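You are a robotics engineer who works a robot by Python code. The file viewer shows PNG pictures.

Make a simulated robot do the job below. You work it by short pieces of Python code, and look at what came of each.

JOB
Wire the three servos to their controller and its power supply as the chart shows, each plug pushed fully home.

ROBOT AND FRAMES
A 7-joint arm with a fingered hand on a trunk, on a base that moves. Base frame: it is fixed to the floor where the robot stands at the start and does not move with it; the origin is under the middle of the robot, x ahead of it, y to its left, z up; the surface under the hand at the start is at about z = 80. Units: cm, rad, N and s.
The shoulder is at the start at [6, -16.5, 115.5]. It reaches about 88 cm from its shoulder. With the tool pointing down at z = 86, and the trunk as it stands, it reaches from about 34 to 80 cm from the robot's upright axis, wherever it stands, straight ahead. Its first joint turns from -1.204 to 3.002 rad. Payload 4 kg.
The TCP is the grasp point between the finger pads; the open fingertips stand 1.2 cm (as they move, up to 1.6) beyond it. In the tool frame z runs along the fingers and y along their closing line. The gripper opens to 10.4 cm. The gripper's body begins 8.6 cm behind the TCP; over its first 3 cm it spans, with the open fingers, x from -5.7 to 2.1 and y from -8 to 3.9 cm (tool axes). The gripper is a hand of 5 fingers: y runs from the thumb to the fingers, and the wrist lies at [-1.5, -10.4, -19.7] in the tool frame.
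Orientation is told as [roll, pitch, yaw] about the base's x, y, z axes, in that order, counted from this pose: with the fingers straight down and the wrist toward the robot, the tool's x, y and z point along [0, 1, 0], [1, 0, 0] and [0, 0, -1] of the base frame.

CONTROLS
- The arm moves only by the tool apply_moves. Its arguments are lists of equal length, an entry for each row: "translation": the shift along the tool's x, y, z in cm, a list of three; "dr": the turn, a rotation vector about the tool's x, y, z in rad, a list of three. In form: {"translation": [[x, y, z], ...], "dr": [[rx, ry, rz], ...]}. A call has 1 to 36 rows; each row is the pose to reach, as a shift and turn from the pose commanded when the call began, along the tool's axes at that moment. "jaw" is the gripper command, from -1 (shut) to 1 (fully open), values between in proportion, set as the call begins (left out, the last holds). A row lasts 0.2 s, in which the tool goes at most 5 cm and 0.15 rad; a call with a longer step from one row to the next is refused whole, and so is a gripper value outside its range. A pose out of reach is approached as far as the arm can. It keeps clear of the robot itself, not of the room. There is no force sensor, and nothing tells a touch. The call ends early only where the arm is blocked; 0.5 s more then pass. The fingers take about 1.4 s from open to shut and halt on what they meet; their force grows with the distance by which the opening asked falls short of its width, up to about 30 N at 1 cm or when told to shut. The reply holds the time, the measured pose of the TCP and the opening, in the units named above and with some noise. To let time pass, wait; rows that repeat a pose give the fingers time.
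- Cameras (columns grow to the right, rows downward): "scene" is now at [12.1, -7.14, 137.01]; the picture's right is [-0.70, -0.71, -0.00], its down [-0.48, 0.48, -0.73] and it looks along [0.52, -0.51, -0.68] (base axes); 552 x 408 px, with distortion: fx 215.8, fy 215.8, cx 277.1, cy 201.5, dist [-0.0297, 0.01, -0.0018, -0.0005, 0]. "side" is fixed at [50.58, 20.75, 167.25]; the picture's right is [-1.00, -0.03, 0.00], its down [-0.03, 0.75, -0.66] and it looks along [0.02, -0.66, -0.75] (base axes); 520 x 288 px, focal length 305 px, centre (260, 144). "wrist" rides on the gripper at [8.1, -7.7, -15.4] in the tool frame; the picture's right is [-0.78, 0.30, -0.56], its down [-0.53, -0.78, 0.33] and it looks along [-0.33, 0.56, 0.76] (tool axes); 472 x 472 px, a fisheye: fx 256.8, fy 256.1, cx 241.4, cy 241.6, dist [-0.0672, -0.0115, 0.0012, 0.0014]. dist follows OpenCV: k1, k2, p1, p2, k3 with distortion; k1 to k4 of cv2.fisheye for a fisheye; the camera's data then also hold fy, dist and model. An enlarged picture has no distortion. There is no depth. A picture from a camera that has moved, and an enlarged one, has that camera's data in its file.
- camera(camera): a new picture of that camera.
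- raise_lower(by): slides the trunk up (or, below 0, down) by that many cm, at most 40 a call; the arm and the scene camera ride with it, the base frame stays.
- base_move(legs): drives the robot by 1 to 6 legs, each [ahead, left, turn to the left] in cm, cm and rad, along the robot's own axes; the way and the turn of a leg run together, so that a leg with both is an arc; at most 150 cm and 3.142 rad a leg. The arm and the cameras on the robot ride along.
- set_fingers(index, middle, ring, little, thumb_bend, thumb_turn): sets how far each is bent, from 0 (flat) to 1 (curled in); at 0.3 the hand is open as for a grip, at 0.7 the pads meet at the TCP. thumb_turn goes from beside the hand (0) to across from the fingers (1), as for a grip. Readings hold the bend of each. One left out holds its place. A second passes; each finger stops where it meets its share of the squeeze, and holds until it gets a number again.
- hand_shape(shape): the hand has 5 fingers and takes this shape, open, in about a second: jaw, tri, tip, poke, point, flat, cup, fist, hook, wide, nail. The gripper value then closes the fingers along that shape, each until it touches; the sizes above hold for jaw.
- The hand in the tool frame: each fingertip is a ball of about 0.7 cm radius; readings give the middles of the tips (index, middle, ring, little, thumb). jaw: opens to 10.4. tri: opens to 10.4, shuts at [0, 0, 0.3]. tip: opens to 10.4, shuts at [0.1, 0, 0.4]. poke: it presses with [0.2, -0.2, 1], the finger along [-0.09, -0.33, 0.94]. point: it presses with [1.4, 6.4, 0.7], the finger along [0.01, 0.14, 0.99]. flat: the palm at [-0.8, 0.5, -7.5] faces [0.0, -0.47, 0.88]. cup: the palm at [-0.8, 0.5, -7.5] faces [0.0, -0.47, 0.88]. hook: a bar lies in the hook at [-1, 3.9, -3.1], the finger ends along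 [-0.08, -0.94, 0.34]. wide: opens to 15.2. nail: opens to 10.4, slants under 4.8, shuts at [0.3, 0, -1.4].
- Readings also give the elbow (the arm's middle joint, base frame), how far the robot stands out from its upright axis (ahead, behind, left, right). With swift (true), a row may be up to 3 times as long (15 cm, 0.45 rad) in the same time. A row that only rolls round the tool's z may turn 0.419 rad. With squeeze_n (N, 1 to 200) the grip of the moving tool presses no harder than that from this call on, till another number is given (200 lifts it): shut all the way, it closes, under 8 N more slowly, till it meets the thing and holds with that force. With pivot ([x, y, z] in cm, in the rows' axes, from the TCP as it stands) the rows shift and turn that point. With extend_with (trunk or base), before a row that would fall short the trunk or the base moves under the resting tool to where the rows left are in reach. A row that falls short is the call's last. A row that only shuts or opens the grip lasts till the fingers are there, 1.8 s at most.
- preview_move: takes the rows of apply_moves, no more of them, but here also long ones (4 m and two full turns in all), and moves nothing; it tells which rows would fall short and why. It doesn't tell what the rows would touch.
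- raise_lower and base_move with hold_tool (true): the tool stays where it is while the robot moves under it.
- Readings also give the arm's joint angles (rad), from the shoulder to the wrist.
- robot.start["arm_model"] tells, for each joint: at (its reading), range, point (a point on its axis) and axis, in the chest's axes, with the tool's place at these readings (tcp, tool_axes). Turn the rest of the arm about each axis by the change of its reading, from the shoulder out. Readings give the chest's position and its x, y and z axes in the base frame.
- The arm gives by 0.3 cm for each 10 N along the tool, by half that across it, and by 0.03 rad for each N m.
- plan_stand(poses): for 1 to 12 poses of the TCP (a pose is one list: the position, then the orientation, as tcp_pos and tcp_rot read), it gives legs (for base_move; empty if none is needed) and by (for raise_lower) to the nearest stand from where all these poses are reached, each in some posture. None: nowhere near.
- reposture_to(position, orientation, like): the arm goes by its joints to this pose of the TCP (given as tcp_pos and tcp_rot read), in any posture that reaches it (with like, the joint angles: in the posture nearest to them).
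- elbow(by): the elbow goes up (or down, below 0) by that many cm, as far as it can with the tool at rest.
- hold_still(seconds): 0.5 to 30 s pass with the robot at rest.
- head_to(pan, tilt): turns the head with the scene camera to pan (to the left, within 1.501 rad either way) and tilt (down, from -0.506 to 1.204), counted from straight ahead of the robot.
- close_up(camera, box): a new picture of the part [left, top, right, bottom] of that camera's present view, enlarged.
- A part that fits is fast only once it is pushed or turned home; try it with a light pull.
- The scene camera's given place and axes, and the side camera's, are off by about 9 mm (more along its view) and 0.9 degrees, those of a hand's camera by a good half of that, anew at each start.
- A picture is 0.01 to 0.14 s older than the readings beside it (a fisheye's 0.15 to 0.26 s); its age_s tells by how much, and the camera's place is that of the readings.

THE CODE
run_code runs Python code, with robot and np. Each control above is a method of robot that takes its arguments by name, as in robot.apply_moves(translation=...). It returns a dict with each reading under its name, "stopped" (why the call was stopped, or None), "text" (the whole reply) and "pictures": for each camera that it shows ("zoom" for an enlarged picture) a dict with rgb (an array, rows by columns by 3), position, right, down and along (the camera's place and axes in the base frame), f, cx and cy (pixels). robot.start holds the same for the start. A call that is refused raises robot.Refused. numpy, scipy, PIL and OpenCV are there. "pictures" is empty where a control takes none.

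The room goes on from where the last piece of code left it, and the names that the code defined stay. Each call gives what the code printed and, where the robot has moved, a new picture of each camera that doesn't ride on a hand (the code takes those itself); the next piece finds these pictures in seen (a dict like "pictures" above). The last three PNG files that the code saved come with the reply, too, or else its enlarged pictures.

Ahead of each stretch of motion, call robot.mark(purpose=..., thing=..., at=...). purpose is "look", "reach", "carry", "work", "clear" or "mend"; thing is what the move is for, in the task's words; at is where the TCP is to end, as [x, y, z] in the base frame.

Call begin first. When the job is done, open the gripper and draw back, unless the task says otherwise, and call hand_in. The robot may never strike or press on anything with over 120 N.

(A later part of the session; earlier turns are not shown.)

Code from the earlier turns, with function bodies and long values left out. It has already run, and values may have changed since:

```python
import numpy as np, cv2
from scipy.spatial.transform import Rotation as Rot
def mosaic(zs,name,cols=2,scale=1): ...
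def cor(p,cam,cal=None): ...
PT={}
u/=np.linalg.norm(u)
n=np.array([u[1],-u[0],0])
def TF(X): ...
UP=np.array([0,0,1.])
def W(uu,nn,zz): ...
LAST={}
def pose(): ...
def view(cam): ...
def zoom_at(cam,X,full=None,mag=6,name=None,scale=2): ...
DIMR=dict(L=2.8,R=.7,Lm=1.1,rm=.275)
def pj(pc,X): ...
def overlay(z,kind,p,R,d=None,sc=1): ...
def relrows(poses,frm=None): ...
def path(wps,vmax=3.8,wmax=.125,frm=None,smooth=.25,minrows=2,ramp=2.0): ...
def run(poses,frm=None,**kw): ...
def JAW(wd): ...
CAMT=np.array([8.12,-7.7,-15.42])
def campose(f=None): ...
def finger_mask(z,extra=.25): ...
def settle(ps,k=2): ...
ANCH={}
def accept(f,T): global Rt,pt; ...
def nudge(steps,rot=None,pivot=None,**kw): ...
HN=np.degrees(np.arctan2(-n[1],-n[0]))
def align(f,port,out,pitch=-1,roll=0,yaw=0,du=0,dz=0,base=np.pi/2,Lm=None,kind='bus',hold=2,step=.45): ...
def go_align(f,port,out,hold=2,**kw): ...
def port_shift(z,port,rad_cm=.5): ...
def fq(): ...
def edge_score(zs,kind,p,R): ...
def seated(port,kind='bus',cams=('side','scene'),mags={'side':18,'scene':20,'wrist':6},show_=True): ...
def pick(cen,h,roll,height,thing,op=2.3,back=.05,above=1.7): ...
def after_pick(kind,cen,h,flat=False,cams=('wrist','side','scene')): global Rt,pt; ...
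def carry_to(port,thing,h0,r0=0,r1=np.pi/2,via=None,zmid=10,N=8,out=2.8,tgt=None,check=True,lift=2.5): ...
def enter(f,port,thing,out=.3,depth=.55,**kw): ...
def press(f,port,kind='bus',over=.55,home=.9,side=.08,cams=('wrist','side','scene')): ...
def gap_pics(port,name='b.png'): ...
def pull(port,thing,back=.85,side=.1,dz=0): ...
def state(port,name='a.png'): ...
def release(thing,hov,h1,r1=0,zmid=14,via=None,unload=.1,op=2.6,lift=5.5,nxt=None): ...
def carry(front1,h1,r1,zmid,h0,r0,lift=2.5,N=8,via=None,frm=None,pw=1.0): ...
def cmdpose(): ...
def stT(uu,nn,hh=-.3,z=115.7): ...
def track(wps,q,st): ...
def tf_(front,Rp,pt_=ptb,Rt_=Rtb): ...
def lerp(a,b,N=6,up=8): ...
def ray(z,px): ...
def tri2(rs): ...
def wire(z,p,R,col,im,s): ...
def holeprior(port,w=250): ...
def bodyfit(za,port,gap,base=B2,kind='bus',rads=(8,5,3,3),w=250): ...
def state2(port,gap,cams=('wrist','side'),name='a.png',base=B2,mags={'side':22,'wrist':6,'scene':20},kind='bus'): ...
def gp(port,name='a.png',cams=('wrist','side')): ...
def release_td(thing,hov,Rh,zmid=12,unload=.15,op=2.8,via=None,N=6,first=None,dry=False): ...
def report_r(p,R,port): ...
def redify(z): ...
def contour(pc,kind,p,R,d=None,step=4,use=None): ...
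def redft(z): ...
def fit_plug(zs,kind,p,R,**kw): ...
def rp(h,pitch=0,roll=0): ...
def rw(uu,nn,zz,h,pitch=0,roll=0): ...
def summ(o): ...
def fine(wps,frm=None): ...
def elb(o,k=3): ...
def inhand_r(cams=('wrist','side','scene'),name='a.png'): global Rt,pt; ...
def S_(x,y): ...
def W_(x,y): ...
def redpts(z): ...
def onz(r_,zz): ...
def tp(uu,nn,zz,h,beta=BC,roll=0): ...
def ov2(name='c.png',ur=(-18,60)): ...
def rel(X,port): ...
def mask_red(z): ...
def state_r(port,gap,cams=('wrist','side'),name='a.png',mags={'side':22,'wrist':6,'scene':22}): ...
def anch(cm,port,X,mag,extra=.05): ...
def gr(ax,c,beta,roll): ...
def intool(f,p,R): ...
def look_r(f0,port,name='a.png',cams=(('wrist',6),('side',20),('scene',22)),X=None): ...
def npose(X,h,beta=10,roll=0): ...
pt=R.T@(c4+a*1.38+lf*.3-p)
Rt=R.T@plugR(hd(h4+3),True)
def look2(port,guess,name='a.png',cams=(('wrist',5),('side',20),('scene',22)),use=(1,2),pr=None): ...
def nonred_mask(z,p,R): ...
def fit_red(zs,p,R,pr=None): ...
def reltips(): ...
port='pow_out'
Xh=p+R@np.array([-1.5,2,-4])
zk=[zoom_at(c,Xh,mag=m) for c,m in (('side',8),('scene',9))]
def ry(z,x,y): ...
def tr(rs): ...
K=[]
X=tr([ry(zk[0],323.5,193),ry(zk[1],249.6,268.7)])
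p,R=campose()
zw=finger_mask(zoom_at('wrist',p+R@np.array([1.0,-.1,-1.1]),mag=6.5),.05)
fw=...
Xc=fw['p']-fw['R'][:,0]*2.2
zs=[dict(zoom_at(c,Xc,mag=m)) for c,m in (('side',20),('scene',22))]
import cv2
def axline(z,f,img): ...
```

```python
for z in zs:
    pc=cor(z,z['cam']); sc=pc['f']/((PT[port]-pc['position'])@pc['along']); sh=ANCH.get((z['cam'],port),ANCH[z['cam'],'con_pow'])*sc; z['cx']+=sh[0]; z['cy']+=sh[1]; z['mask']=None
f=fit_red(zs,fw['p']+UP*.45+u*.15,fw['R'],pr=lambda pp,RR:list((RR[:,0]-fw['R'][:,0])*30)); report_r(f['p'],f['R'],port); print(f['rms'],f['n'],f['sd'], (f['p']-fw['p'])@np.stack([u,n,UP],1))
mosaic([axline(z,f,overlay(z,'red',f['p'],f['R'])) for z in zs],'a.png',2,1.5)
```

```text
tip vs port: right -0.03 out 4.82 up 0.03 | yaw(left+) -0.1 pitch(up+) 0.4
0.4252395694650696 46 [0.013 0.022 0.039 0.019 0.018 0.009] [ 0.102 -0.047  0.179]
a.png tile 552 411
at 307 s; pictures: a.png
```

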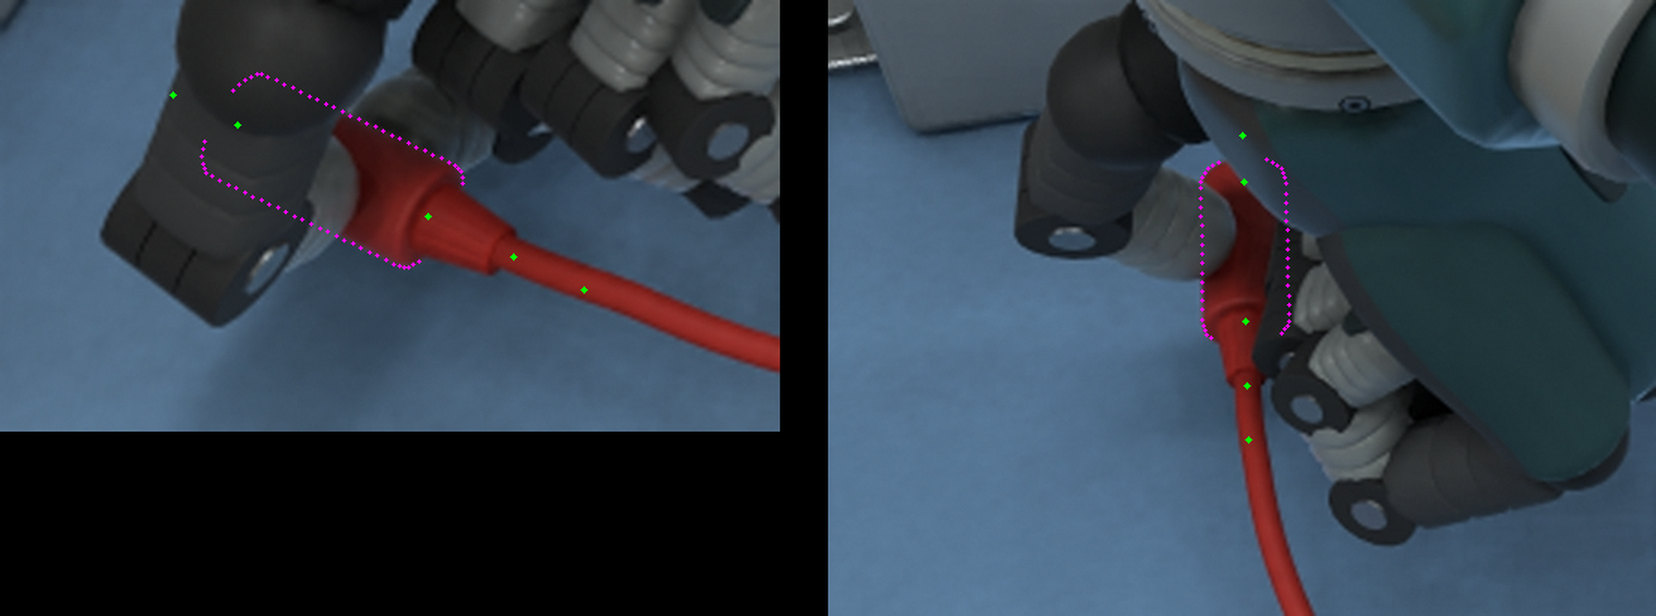

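```python
accept(f,(p,R)); Tk=(p,R)
p0_,R0_=pose(); tip=f['p']+f['R'][:,0]*DIMR['Lm']; tgt=PT[port]+n*.45
rv0=np.cross(f['R'][:,0],-n); ps=[]
for t,s in zip((.12,.35,.6,.82,.95,1,1,1),(.1,.3,.52,.72,.87,.96,1,1)):
    Rr=Rot.from_rotvec(-n*np.radians(12)*t).as_matrix()@Rot.from_rotvec(rv0*t).as_matrix()
    ps.append((tip+Rr@(p0_-tip)+(tgt-tip)*s,Rr@R0_))
print(robot.preview_move(**relrows(ps,(p0_,R0_)))['text'][:100])
robot.mark(purpose='carry',thing='red plug to POWER OUT',at=list(map(float,ps[-1][0])))
run(settle(ps,1),frm=(p0_,R0_),squeeze_n=12)
ANCH['scene',port]=ANCH['scene','con_pow']
p,R=campose()
f,za=look2(port,(p+R@pt,R@Rt))
```

```text
every row is in reach
fingertips at the last pose, as now bent (base frame): [[85.1, -18.6, 83.6], [
err [-0.132  0.01   0.199] [-0.056 -0.127  0.072]
t 308.8 tcp [ 85.54 -16.94  83.78] TF [-1.246  2.914  3.788] rpy [0.171, 0.975, -2.008] w 0.65 q [0.843, -0.026, -0.456, 0.874, 0.532, -1.386, 2.187]
   side [0.03 0.01] 0.38   scene [-0.09 -0.03] 0.22
tip vs port: right -0.14 out 0.46 up 0.12 | yaw(left+) 1.5 pitch(up+) -1.4
  gap 1.41 rms 0.41 70 [0.013 0.008 0.034 0.019 0.015 0.004]
a.png tile 552 472
at 309 s; pictures: scene, side, a.png
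```

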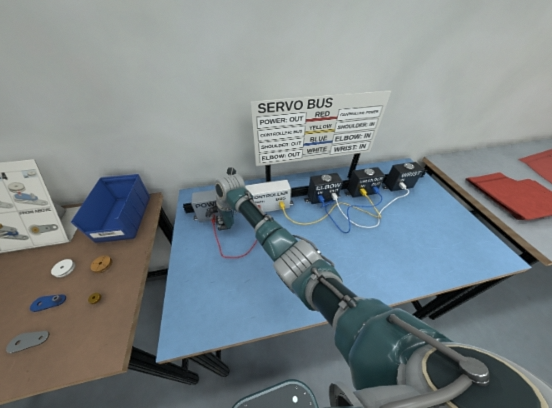

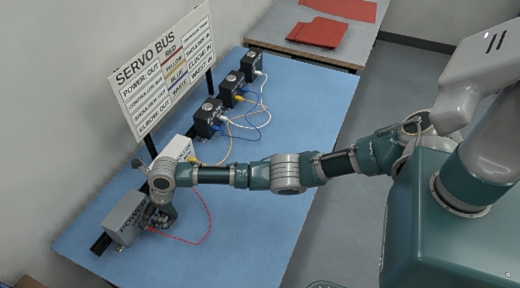

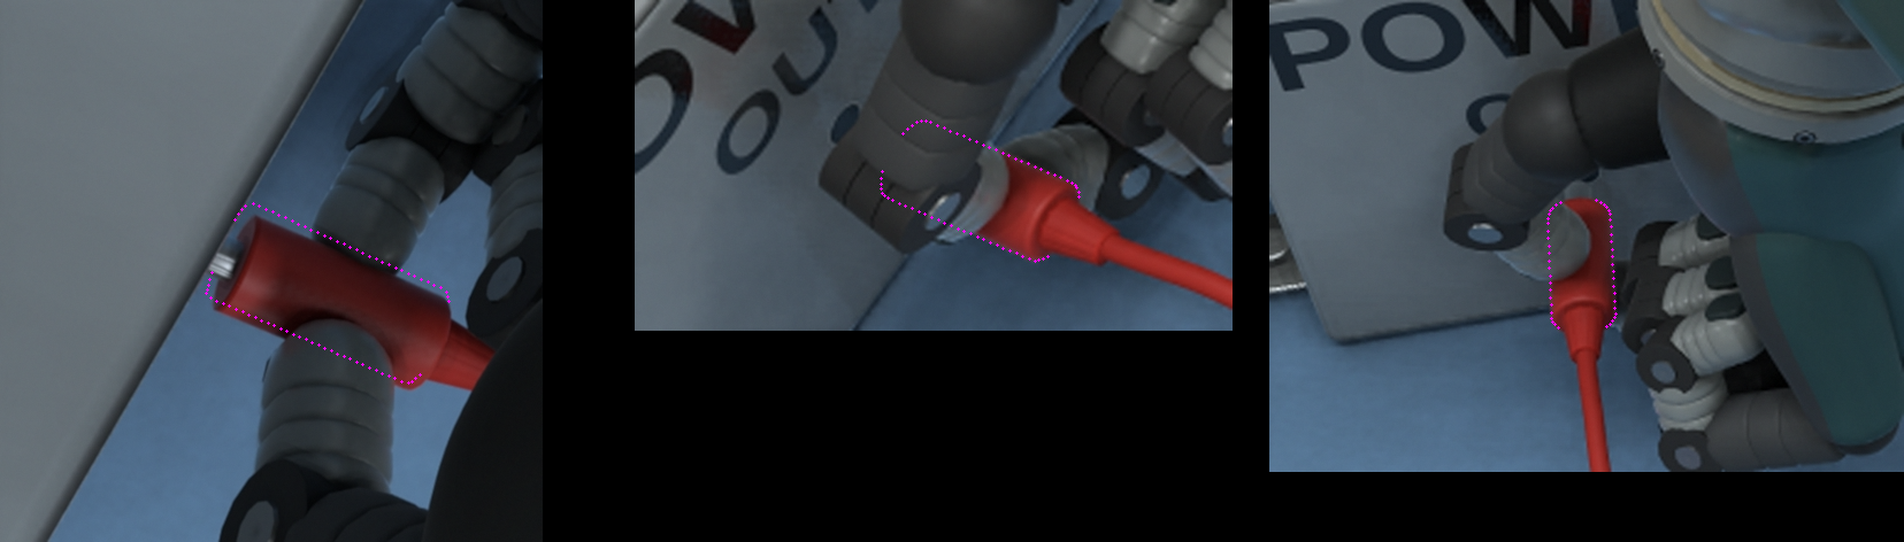

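```python
def holeov(z,f,k=1):
    pc=cor(z,z['cam']); img=np.ascontiguousarray(np.array(z['rgb'])); 
    img=np.clip((img/255.)**.7*300,0,255).astype(np.uint8)
    t=np.arange(24)*np.pi/12
    for a in pj(pc,PT[port]+.345*(np.outer(np.cos(t),u)+np.outer(np.sin(t),UP))): cv2.circle(img,(int(round(a[0])),int(round(a[1]))),1,(0,255,0),-1)
    for a in pj(pc,np.array([f['p']+f['R'][:,0]*s for s in (.95,.7)])): cv2.circle(img,(int(round(a[0])),int(round(a[1]))),1,(255,0,255),-1)
    return img
out=[]
for cm,m in (('scene',50),('side',45)):
    acc=[]
    for i in range(4): z=dict(zoom_at(cm,PT[port]+n*.5,mag=m)); acc.append(z['rgb'].astype(float))
    z['rgb']=np.mean(acc,0).astype(np.uint8)
    pc=cor(z,cm); sc=pc['f']/((PT[port]-pc['position'])@pc['along']); s1,s,_=port_shift(z,port,.15); print(cm,s1/sc,s,sc)
    sh=ANCH[cm,port]*sc; z['cx']+=sh[0]; z['cy']+=sh[1]
    out+=[holeov(z,f)]
mosaic(out,'a.png',2,1.7)
```

```text
scene [-0.09  -0.033] 0.2212958186864853 40.30282507853872
side [0.031 0.009] 0.3537653386592865 54.47621723124119
a.png tile 552 411
at 309 s; pictures: a.png
```

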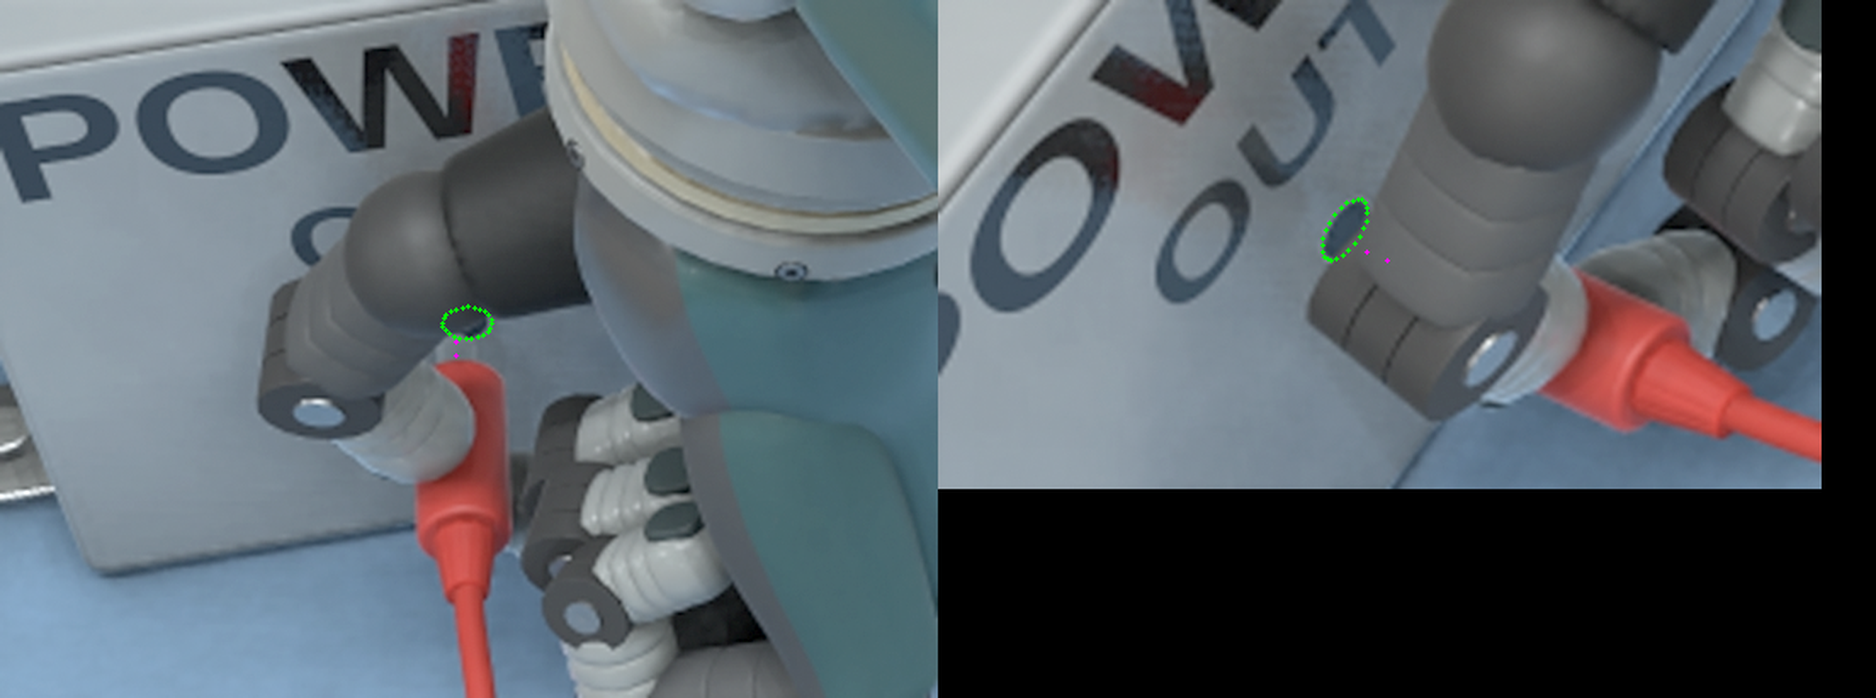

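```python
ANCH['scene',port]=np.array([-.085,-.03])
f,za=look2(port,(f['p'],f['R']))
p,R=campose(); zw=finger_mask(zoom_at('wrist',p+R@np.array([.6,-.1,-1.1]),mag=6.5),.05)
fw=fit_plug([zw],'red',p+R@np.array([1.735,-.104,-1.024]),R@Rt,prior=lambda pp,RR:[RR[2,1]*50]+list((pp-p-R@np.array([1.735,-.104,-1.024]))*2),rads=(20,14,10,6,4,3,3),multi=(0,)); print(intool(fw,p,R),fw['rms'],fw['n'])
report_r(fw['p'],fw['R'],port); print(cmdpose()[0]-pose()[0])
```

```text
side [0.03 0.01] 0.38   scene [-0.09 -0.03] 0.23
tip vs port: right -0.11 out 0.41 up 0.01 | yaw(left+) 1.4 pitch(up+) -1.5
  gap 1.36 rms 0.41 70 [0.013 0.008 0.034 0.019 0.015 0.004]
a.png tile 552 472
(array([[-1.412,  0.935,  0.091],
       [-1.532, -1.228,  0.296]]), array([ 1.708, -0.156, -0.973]), array([ 0.981, -0.066,  0.184])) 0.33671663473279956 70
tip vs port: right -0.25 out 0.42 up 0.11 | yaw(left+) 0.0 pitch(up+) 2.7
[ 0.148 -0.035 -0.179]
at 309 s; pictures: scene, side, a.png
```

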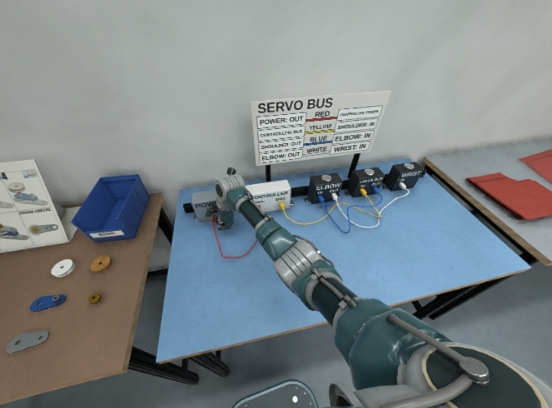

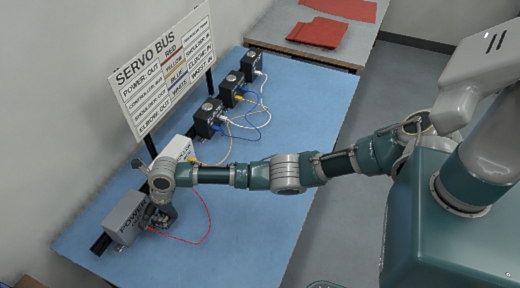

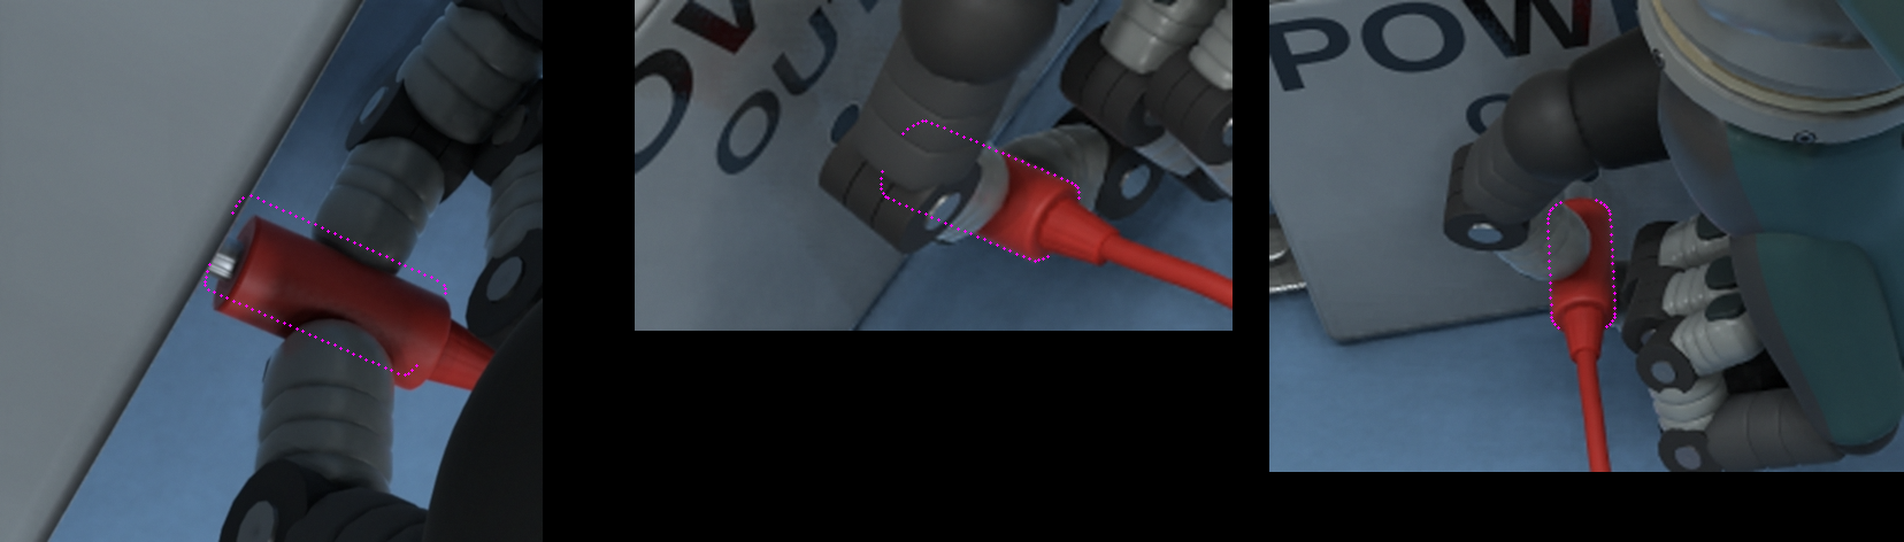

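```python
Xh=p+R@np.array([0,-1,-7])
zk=[zoom_at(c,Xh,mag=m) for c,m in (('side',4.5),('scene',6))]+[view('wrist')]
mosaic([z['rgb'] for z in zk],'b.png',3,1.15)
print(LAST['text'] if 'text' in LAST else LAST)
print(pose()[0],campose()[0],cmdpose()[0])
```

```text
b.png tile 552 472
{'stopped': None, 'taken': '', 't': 308.8, 'tcp_pos': [85.54, -16.94, 83.78], 'tcp_rot': [0.171, 0.975, -2.008], 'gripper_width': 0.65, 'joint angles': [0.843, -0.026, -0.456, 0.874, 0.532, -1.386, 2.187], 'fingertips': [[0.4, 0.87, -1.31], [-0.78, -0.18, -5.78], [-2.47, -0.46, -6.51], [-3.69, -0.62, -6.94], [0.18, -1.28, -1.56]], 'shape': 'nail', 'bend': [0.75, 1.0, 1.0, 1.0, 0.5, 1.0], 'elbow': [44.93, -25.03, 102.31], "joints allow a turn about the tool's z of": [0.524, -2.618], 'trunk travel left (down, up)': [-73.1, 17.9], 'robot x, y, heading': [18.13, -1.69, -0.303], 'stands out': [70.2, 24.0, 24.0, 24.0], 'chest position': [18.4, -1.8, 123.63], 'chest axes': [[0.9553, -0.2956, -0.0032], [0.2956, 0.9553, 0.0011], [0.0027, -0.002, 1.0]], 'head pan, tilt': [-0.298, 0.799]}
[ 85.54 -16.94  83.78] [ 85.619 -16.948  83.778] [ 85.688 -16.975  83.601]
at 309 s; pictures: scene, side, b.png
```

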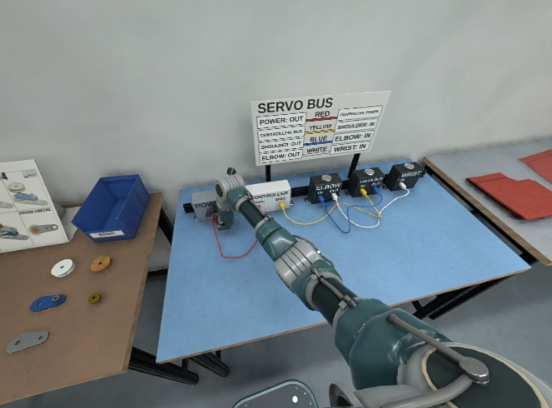

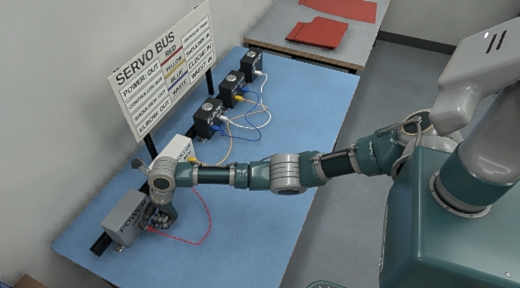

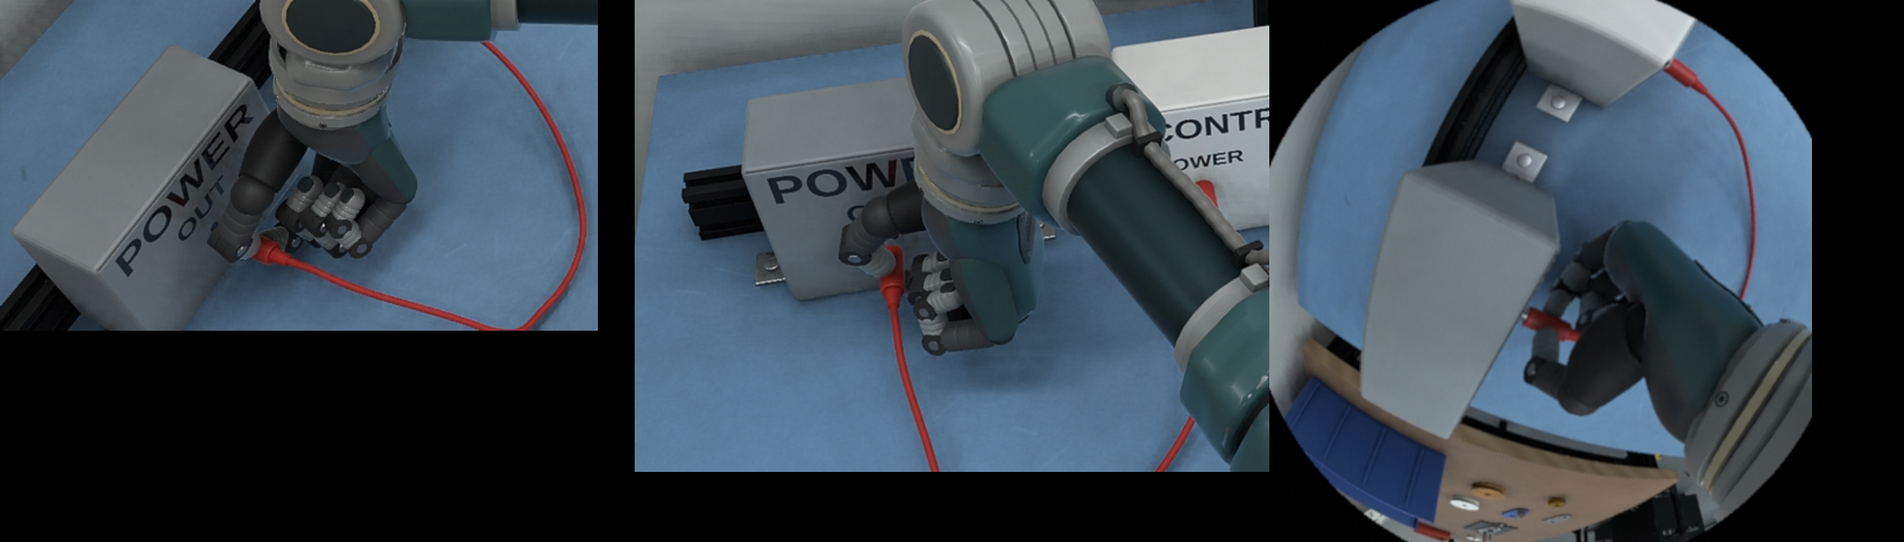

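```python
p_a=campose()[0]
robot.mark(purpose='work',thing='red plug into POWER OUT',at=list(map(float,pose()[0]+u*.11-n*1.4)))
nudge([u*.09-n*.15,u*.11-n*.33,u*.11-n*.33])
p,R=campose(); print('moved',(p-p_a)@np.stack([u,n,UP],1),'cmd-pose',cmdpose()[0]-p)
f,za=look2(port,(f['p']+p-p_a,f['R']))
```

```text
err [ 0.236  0.017 -0.09 ] [0. 0. 0.]
t 309.5 tcp [ 86.04 -17.15  83.69] TF [-1.241  2.372  3.698] rpy [0.171, 0.975, -2.008] w 0.65 q [0.853, -0.03, -0.454, 0.85, 0.534, -1.377, 2.178]
moved [ 0.03  -0.382 -0.026] cmd-pose [-0.013 -0.075 -0.152]
   side [-0.05  0.01] 0.05   scene [-0.1  0. ] 0.15
tip vs port: right -0.07 out 0.07 up -0.04 | yaw(left+) 1.2 pitch(up+) -1.7
  gap 1.02 rms 0.38 70 [0.013 0.008 0.033 0.019 0.015 0.004]
a.png tile 552 472
at 310 s; pictures: scene, side, a.png
```

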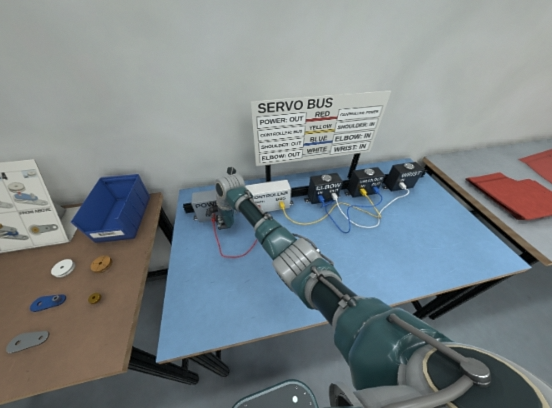

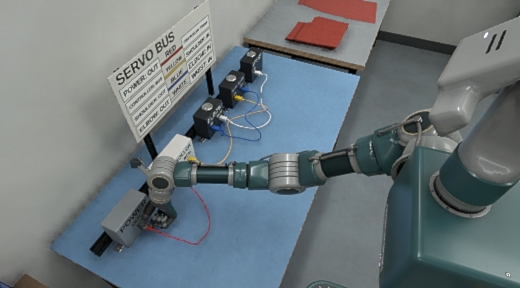

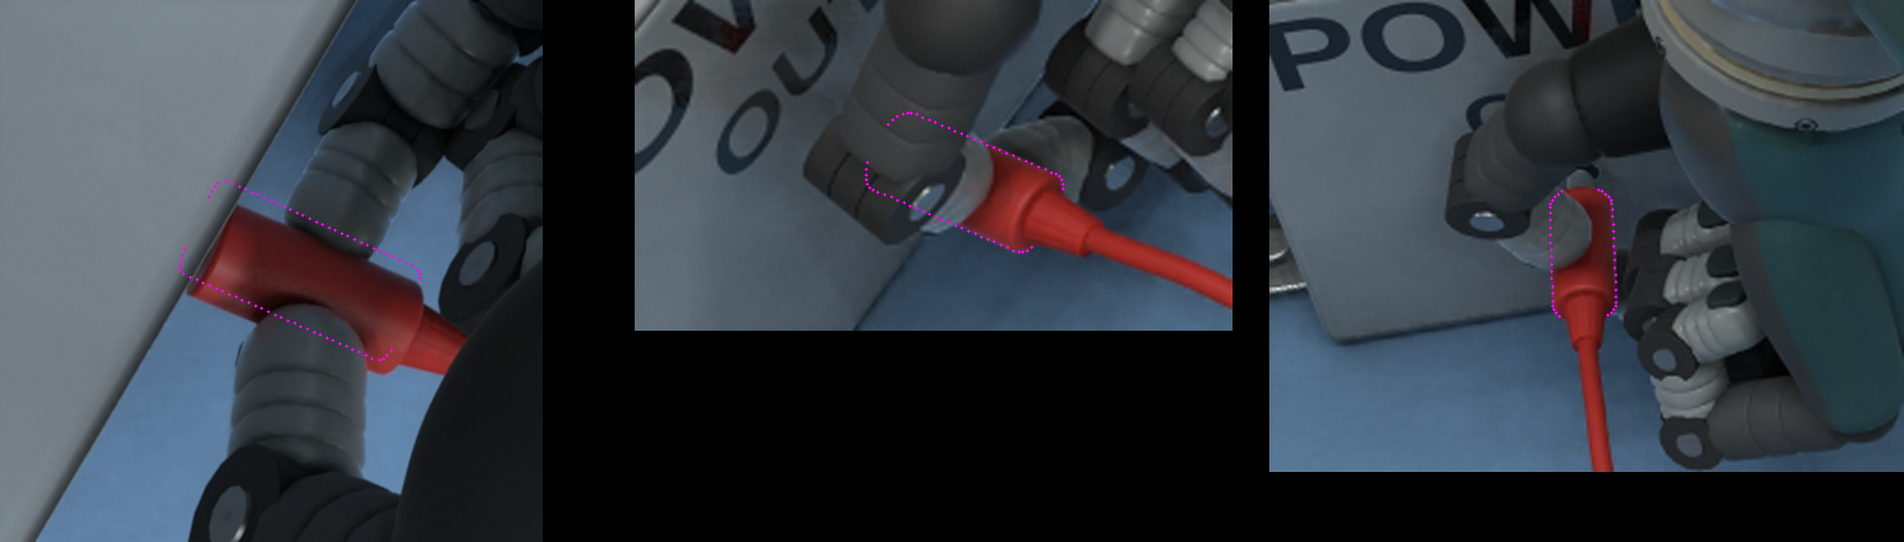

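```python
p_a=p
dl=u*.05+UP*.05
nudge([dl-n*.12,dl-n*.32,dl-n*.5,dl-n*.62,dl-n*.62],squeeze_n=18)
p,R=campose(); print('moved',(p-p_a)@np.stack([u,n,UP],1),'cmd-pose',(cmdpose()[0]-p)@np.stack([u,n,UP],1),LAST['fingertips'])
f,za=look2(port,(PT[port]+n*.5,f['R']),pr=holeprior(port,30))
```

```text
err [-0.225  0.151 -0.07 ] [-0.011  0.112  0.028]
t 310.7 tcp [ 86.37 -17.28  83.67] TF [-1.246  2.017  3.678] rpy [0.168, 0.974, -2.01] w 0.55 q [0.876, -0.037, -0.449, 0.801, 0.538, -1.361, 2.161]
moved [ 0.166 -0.418 -0.099] cmd-pose [-0.058 -0.199  0.048] [[0.38, 0.96, -1.28], [-0.78, -0.18, -5.78], [-2.47, -0.46, -6.51], [-3.69, -0.62, -6.94], [0.29, -1.22, -1.56]]
   side [-0.01  0.02] 0.02   scene [-0.08 -0.  ] 0.2
tip vs port: right -0.02 out -0.33 up -0.03 | yaw(left+) 1.7 pitch(up+) -0.1
  gap 0.62 rms 0.47 70 [0.013 0.009 0.023 0.019 0.012 0.004]
a.png tile 552 472
at 311 s; pictures: scene, side, a.png
```

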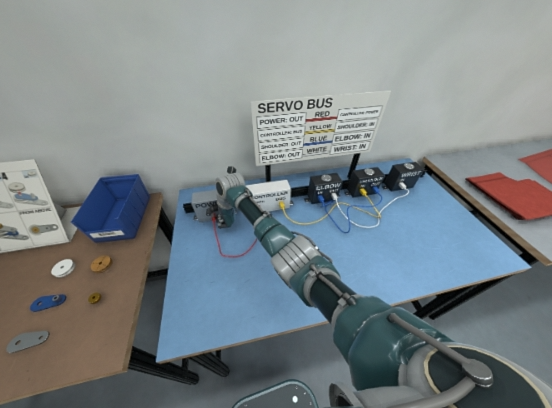

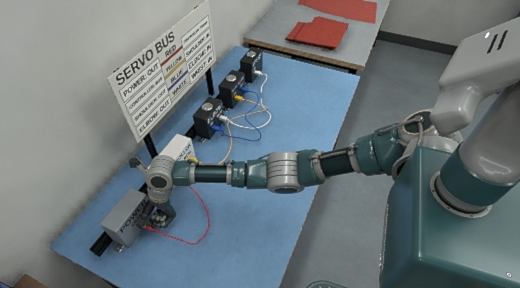

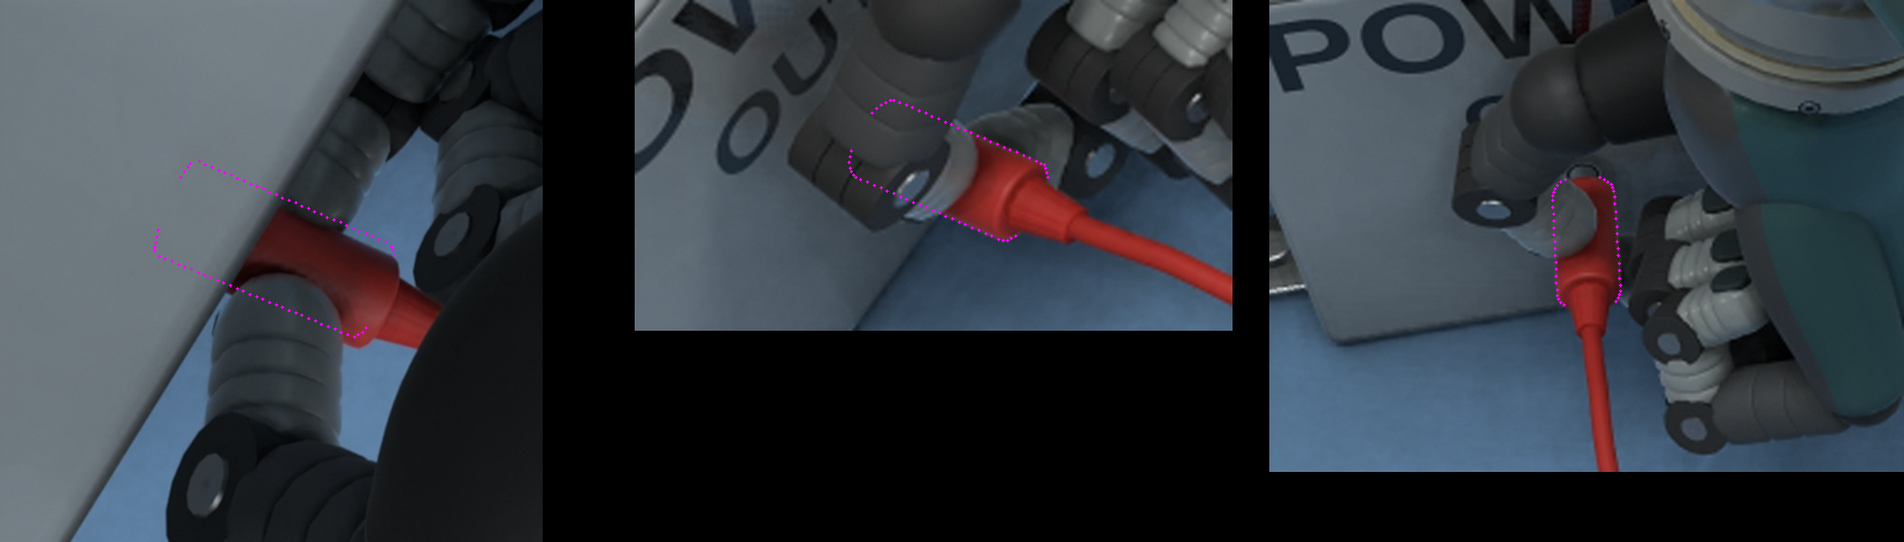

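```python
p_a=p
dl=-u*.1+UP*.02
nudge([dl*.6-n*.1,dl-n*.25,dl-n*.42,dl-n*.55,dl-n*.55],squeeze_n=26)
p,R=campose(); print('moved',(p-p_a)@np.stack([u,n,UP],1),'cmd-pose',(cmdpose()[0]-p)@np.stack([u,n,UP],1),LAST['fingertips'])
f,za=look2(port,(PT[port]+n*.35,f['R']),pr=holeprior(port,30))
```

```text
err [-0.277 -0.164 -0.28 ] [-0.114  0.161 -0.03 ]
t 311.7 tcp [ 86.64 -17.56  83.41] TF [-1.089  1.661  3.418] rpy [0.165, 0.971, -2.013] w 0.54 q [0.915, -0.014, -0.545, 0.752, 0.63, -1.318, 2.182]
moved [-0.144 -0.285 -0.101] cmd-pose [ 0.019 -0.448  0.139] [[0.38, 0.96, -1.28], [-0.78, -0.18, -5.78], [-2.47, -0.46, -6.51], [-3.69, -0.62, -6.94], [0.14, -1.21, -1.57]]
   side [-0.   -0.03] 0.01   scene [-0.08 -0.  ] 0.15
tip vs port: right -0.01 out -0.57 up -0.01 | yaw(left+) 0.3 pitch(up+) 2.8
  gap 0.37 rms 0.43 71 [0.012 0.009 0.025 0.019 0.013 0.004]
a.png tile 552 472
at 312 s; pictures: scene, side, a.png
```

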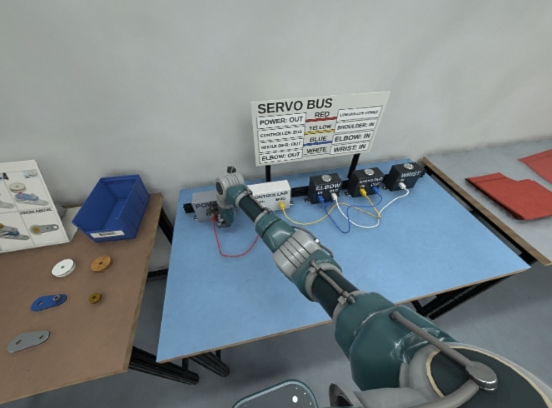

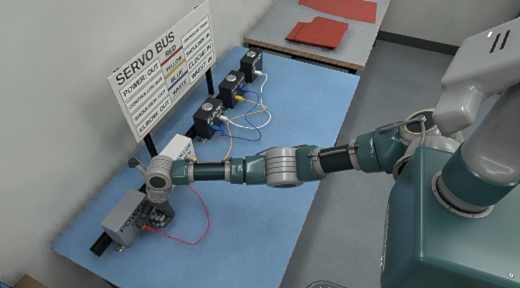

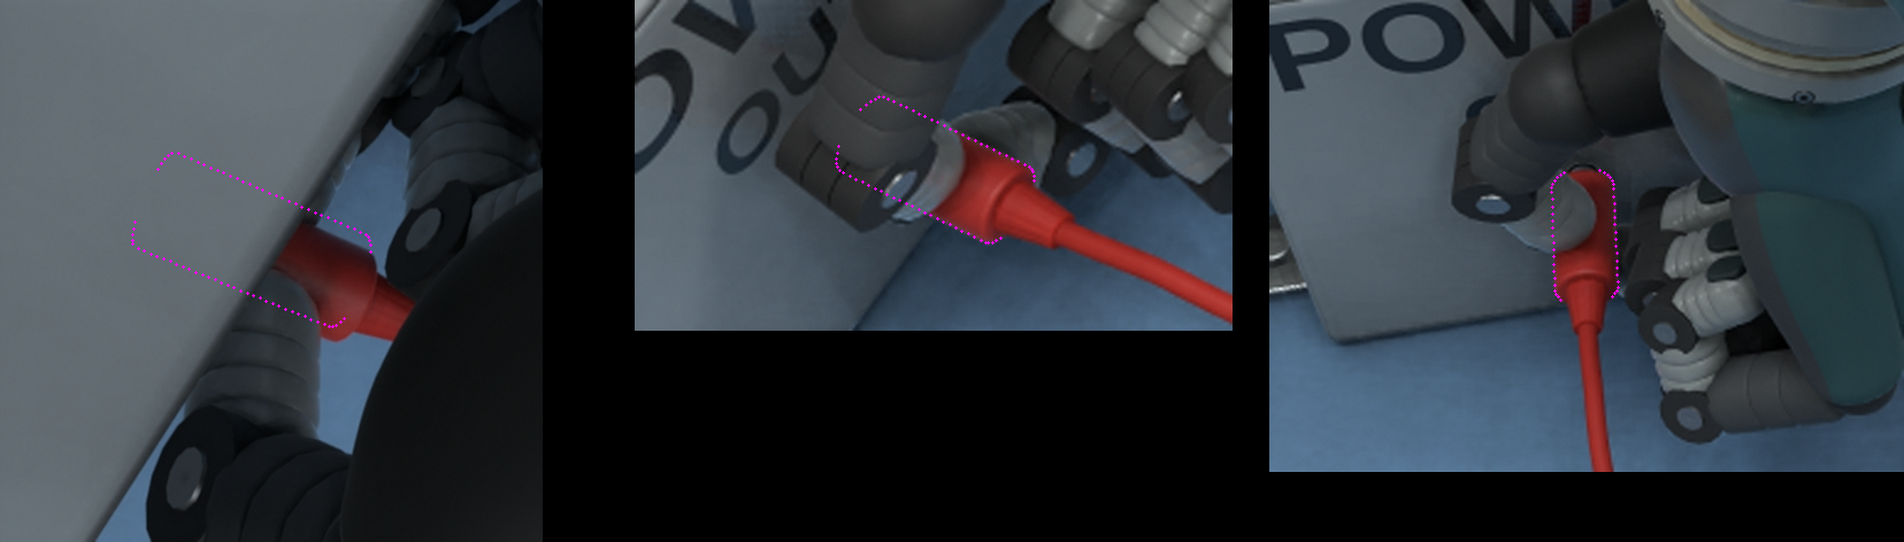

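```python
p_a=p
dl=UP*.14
nudge([dl*.7-n*.05,dl-n*.2,dl-n*.35,dl-n*.45,dl-n*.45],squeeze_n=200)
p,R=campose(); print('moved',(p-p_a)@np.stack([u,n,UP],1),'cmd-pose',(cmdpose()[0]-p)@np.stack([u,n,UP],1),LAST['fingertips'])
f,za=look2(port,(PT[port]+n*.15,f['R']),pr=holeprior(port,30))
```

```text
err [0.034 0.08  0.12 ] [0.211 0.043 0.132]
t 312.8 tcp [ 87.09 -17.65  83.67] TF [-1.176  1.211  3.678] rpy [0.161, 0.974, -2.014] w 0.55 q [0.932, -0.023, -0.541, 0.716, 0.634, -1.309, 2.169]
moved [ 0.065 -0.417  0.148] cmd-pose [-0.074 -0.531  0.136] [[0.38, 0.96, -1.28], [-0.78, -0.18, -5.78], [-2.47, -0.46, -6.51], [-3.69, -0.62, -6.94], [0.14, -1.21, -1.57]]
   side [ 0.01 -0.  ] 0.01   scene [ 0.04 -0.05] 0.03
tip vs port: right -0.02 out -1.00 up -0.03 | yaw(left+) 1.1 pitch(up+) 0.1
  gap -0.05 rms 0.39 70 [0.013 0.009 0.027 0.019 0.014 0.004]
a.png tile 552 472
at 313 s; pictures: scene, side, a.png
```

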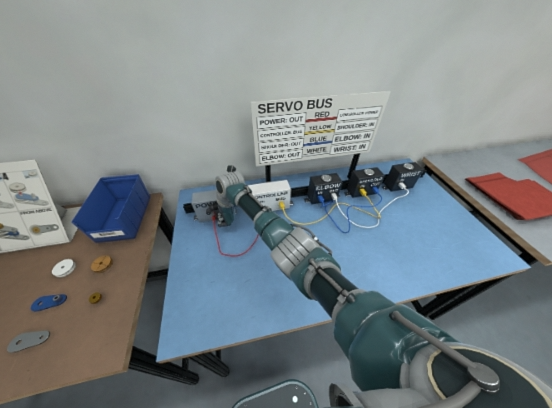

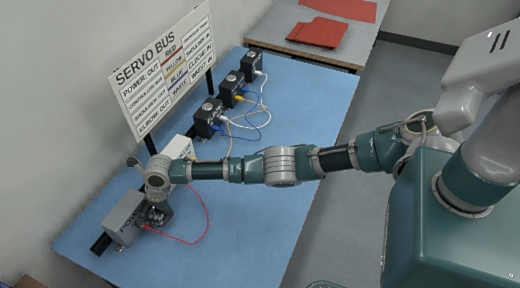

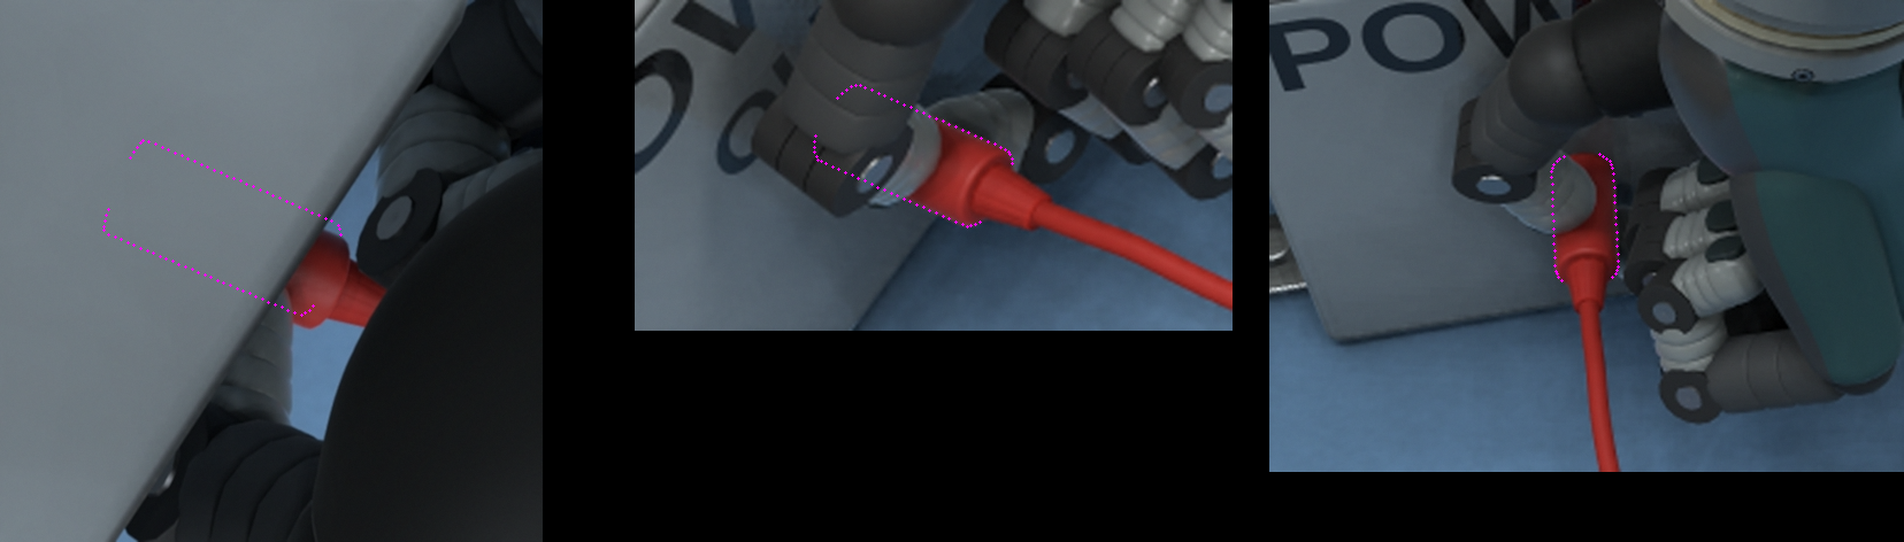

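```python
p_a=p
nudge([-n*.18,-n*.18,n*.1,n*.45,n*.75,n*.75])
p,R=campose(); print('moved',(p-p_a)@np.stack([u,n,UP],1),'cmd-pose',(cmdpose()[0]-p)@np.stack([u,n,UP],1),LAST['fingertips'])
f,za=look2(port,(PT[port]+n*.05,f['R']),pr=holeprior(port,30))
```

```text
err [ 0.574 -0.204  0.   ] [-0.096 -0.204 -0.217]
t 314.1 tcp [ 86.97 -17.57  83.67] TF [-1.204  1.352  3.678] rpy [0.168, 0.974, -2.012] w 0.54 q [0.923, 0.007, -0.6, 0.77, 0.677, -1.311, 2.208]
moved [ 0.065  0.048 -0.039] cmd-pose [-0.142  0.177  0.138] [[0.43, 0.89, -1.39], [-0.78, -0.18, -5.78], [-2.47, -0.46, -6.51], [-3.69, -0.62, -6.94], [0.3, -1.23, -1.7]]
   side [-0.02 -0.  ] 0.01   scene [ 0.05 -0.04] 0.03
tip vs port: right -0.02 out -1.02 up -0.07 | yaw(left+) 0.4 pitch(up+) -1.6
  gap -0.07 rms 0.36 70 [0.013 0.009 0.027 0.019 0.014 0.004]
a.png tile 552 472
at 314 s; pictures: scene, side, a.png
```

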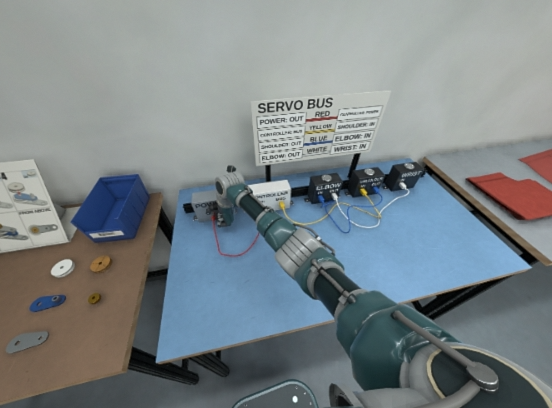

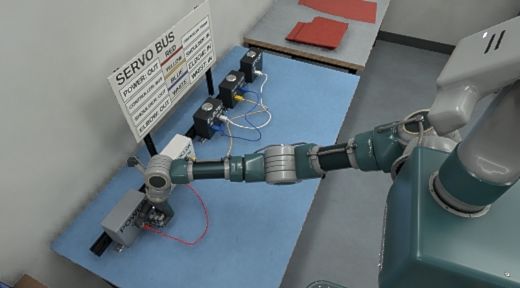

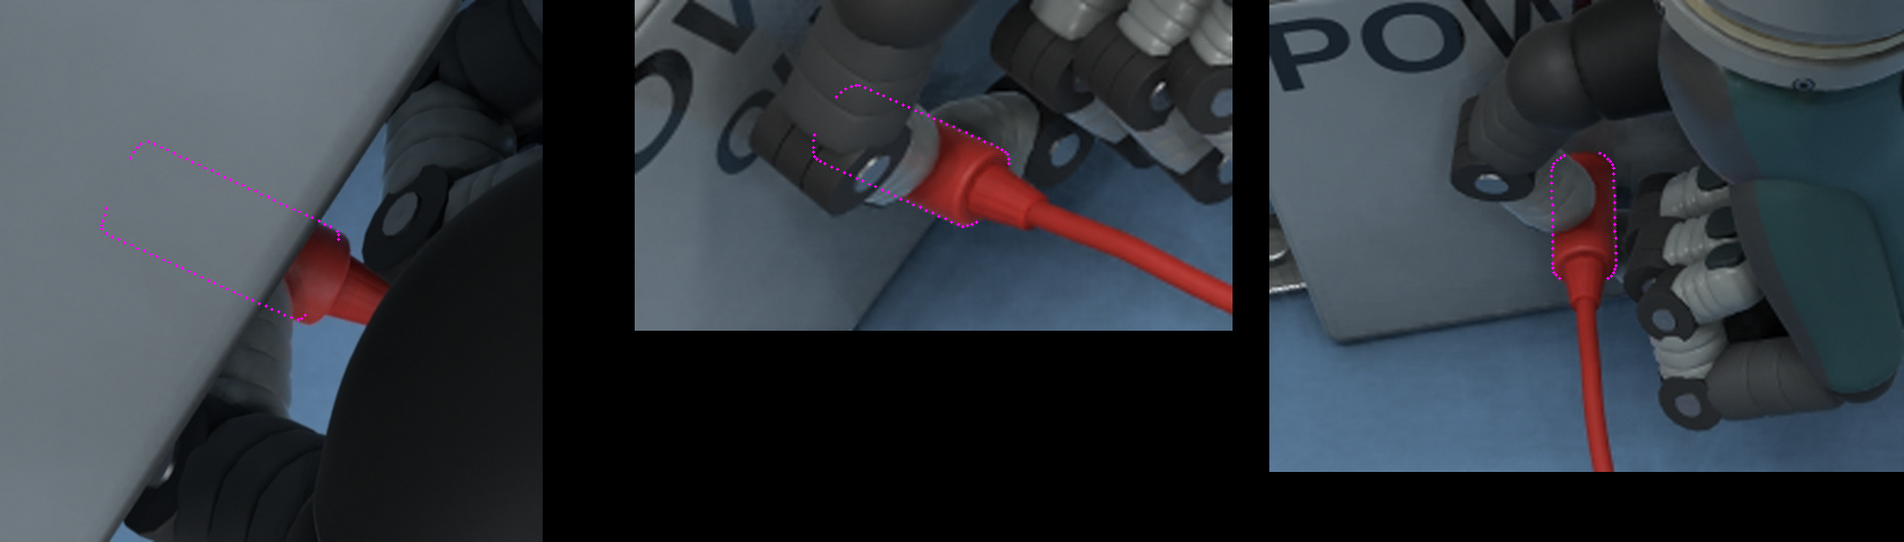

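```python
p0_,R0_=pose(); zt=R0_[:,2]; b0=p0_-n*.18+u*.08-UP*.08
wp=[(b0-zt*2.2,R0_),(b0-zt*4+n*3.5+UP*1.0,R0_),(b0-zt*5+n*8+UP*5,R0_)]
psA=[(b0,R0_)]*3+path(wp,frm=(b0,R0_),vmax=2.4,smooth=.15)
endp=npose(W(20,33,17),HN+15,10,35)
psB=path([endp],frm=psA[-1],vmax=4)
print(len(psA),len(psB)); print(robot.preview_move(**relrows(psA+psB,(p0_,R0_)))['text'][:300])
for a in psA: print(TF(a[0]))
```

```text
11 10
every row is in reach
fingertips at the last pose, as now bent (base frame): [[49.5, -26.0, 96.4], [47.3, -27.2, 100.4], [45.5, -27.0, 100.8], [44.3, -26.8, 101.2], [49.5, -24.3, 97.8]]
[-1.124  1.172  3.598]
[-1.124  1.172  3.598]
[-1.124  1.172  3.598]
[-0.558  1.32   3.987]
[0.599 2.042 4.903]
[1.417 3.691 5.876]
[2.021 5.464 6.919]
[2.362 7.059 8.31 ]
[2.626 8.602 9.802]
[ 2.831  9.798 10.958]
[ 2.903 10.222 11.368]
at 314 s; pictures: scene, side
```

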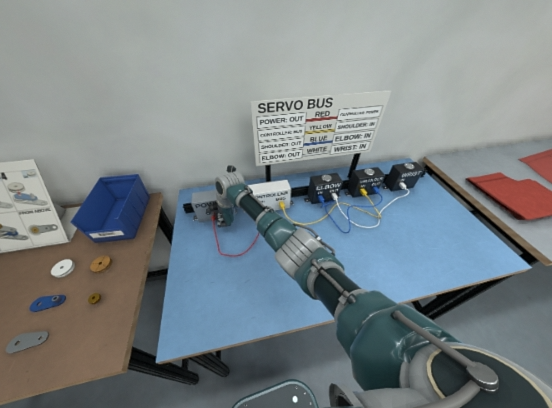

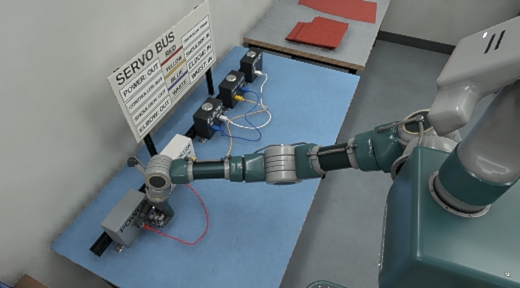

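```python
robot.mark(purpose='clear',thing='red plug',at=list(map(float,endp[0])))
run(psA,frm=(p0_,R0_),jaw=JAW(2.8))
f,za=look2(port,(PT[port],f['R']),pr=holeprior(port,30),cams=(('wrist',5),('side',20),('scene',22)))
```

```text
err [-0.085 -0.008  0.22 ] [-0.041 -0.087 -0.085]
t 316.8 tcp [ 77.12 -18.02  91.58] TF [ 2.943 10.298 11.588] rpy [0.171, 0.974, -2.011] w 2.87 q [0.719, 0.222, -0.567, 1.491, 0.712, -1.67, 2.456]
   side [-0.16 -0.1 ] 0.13   scene [-0.03 -0.06] 0.04
tip vs port: right 0.03 out -0.99 up -0.08 | yaw(left+) -0.3 pitch(up+) -1.5
  gap -0.04 rms 0.3 107 [0.009 0.011 0.024 0.016 0.011 0.004]
a.png tile 552 472
at 317 s; pictures: scene, side, a.png
```

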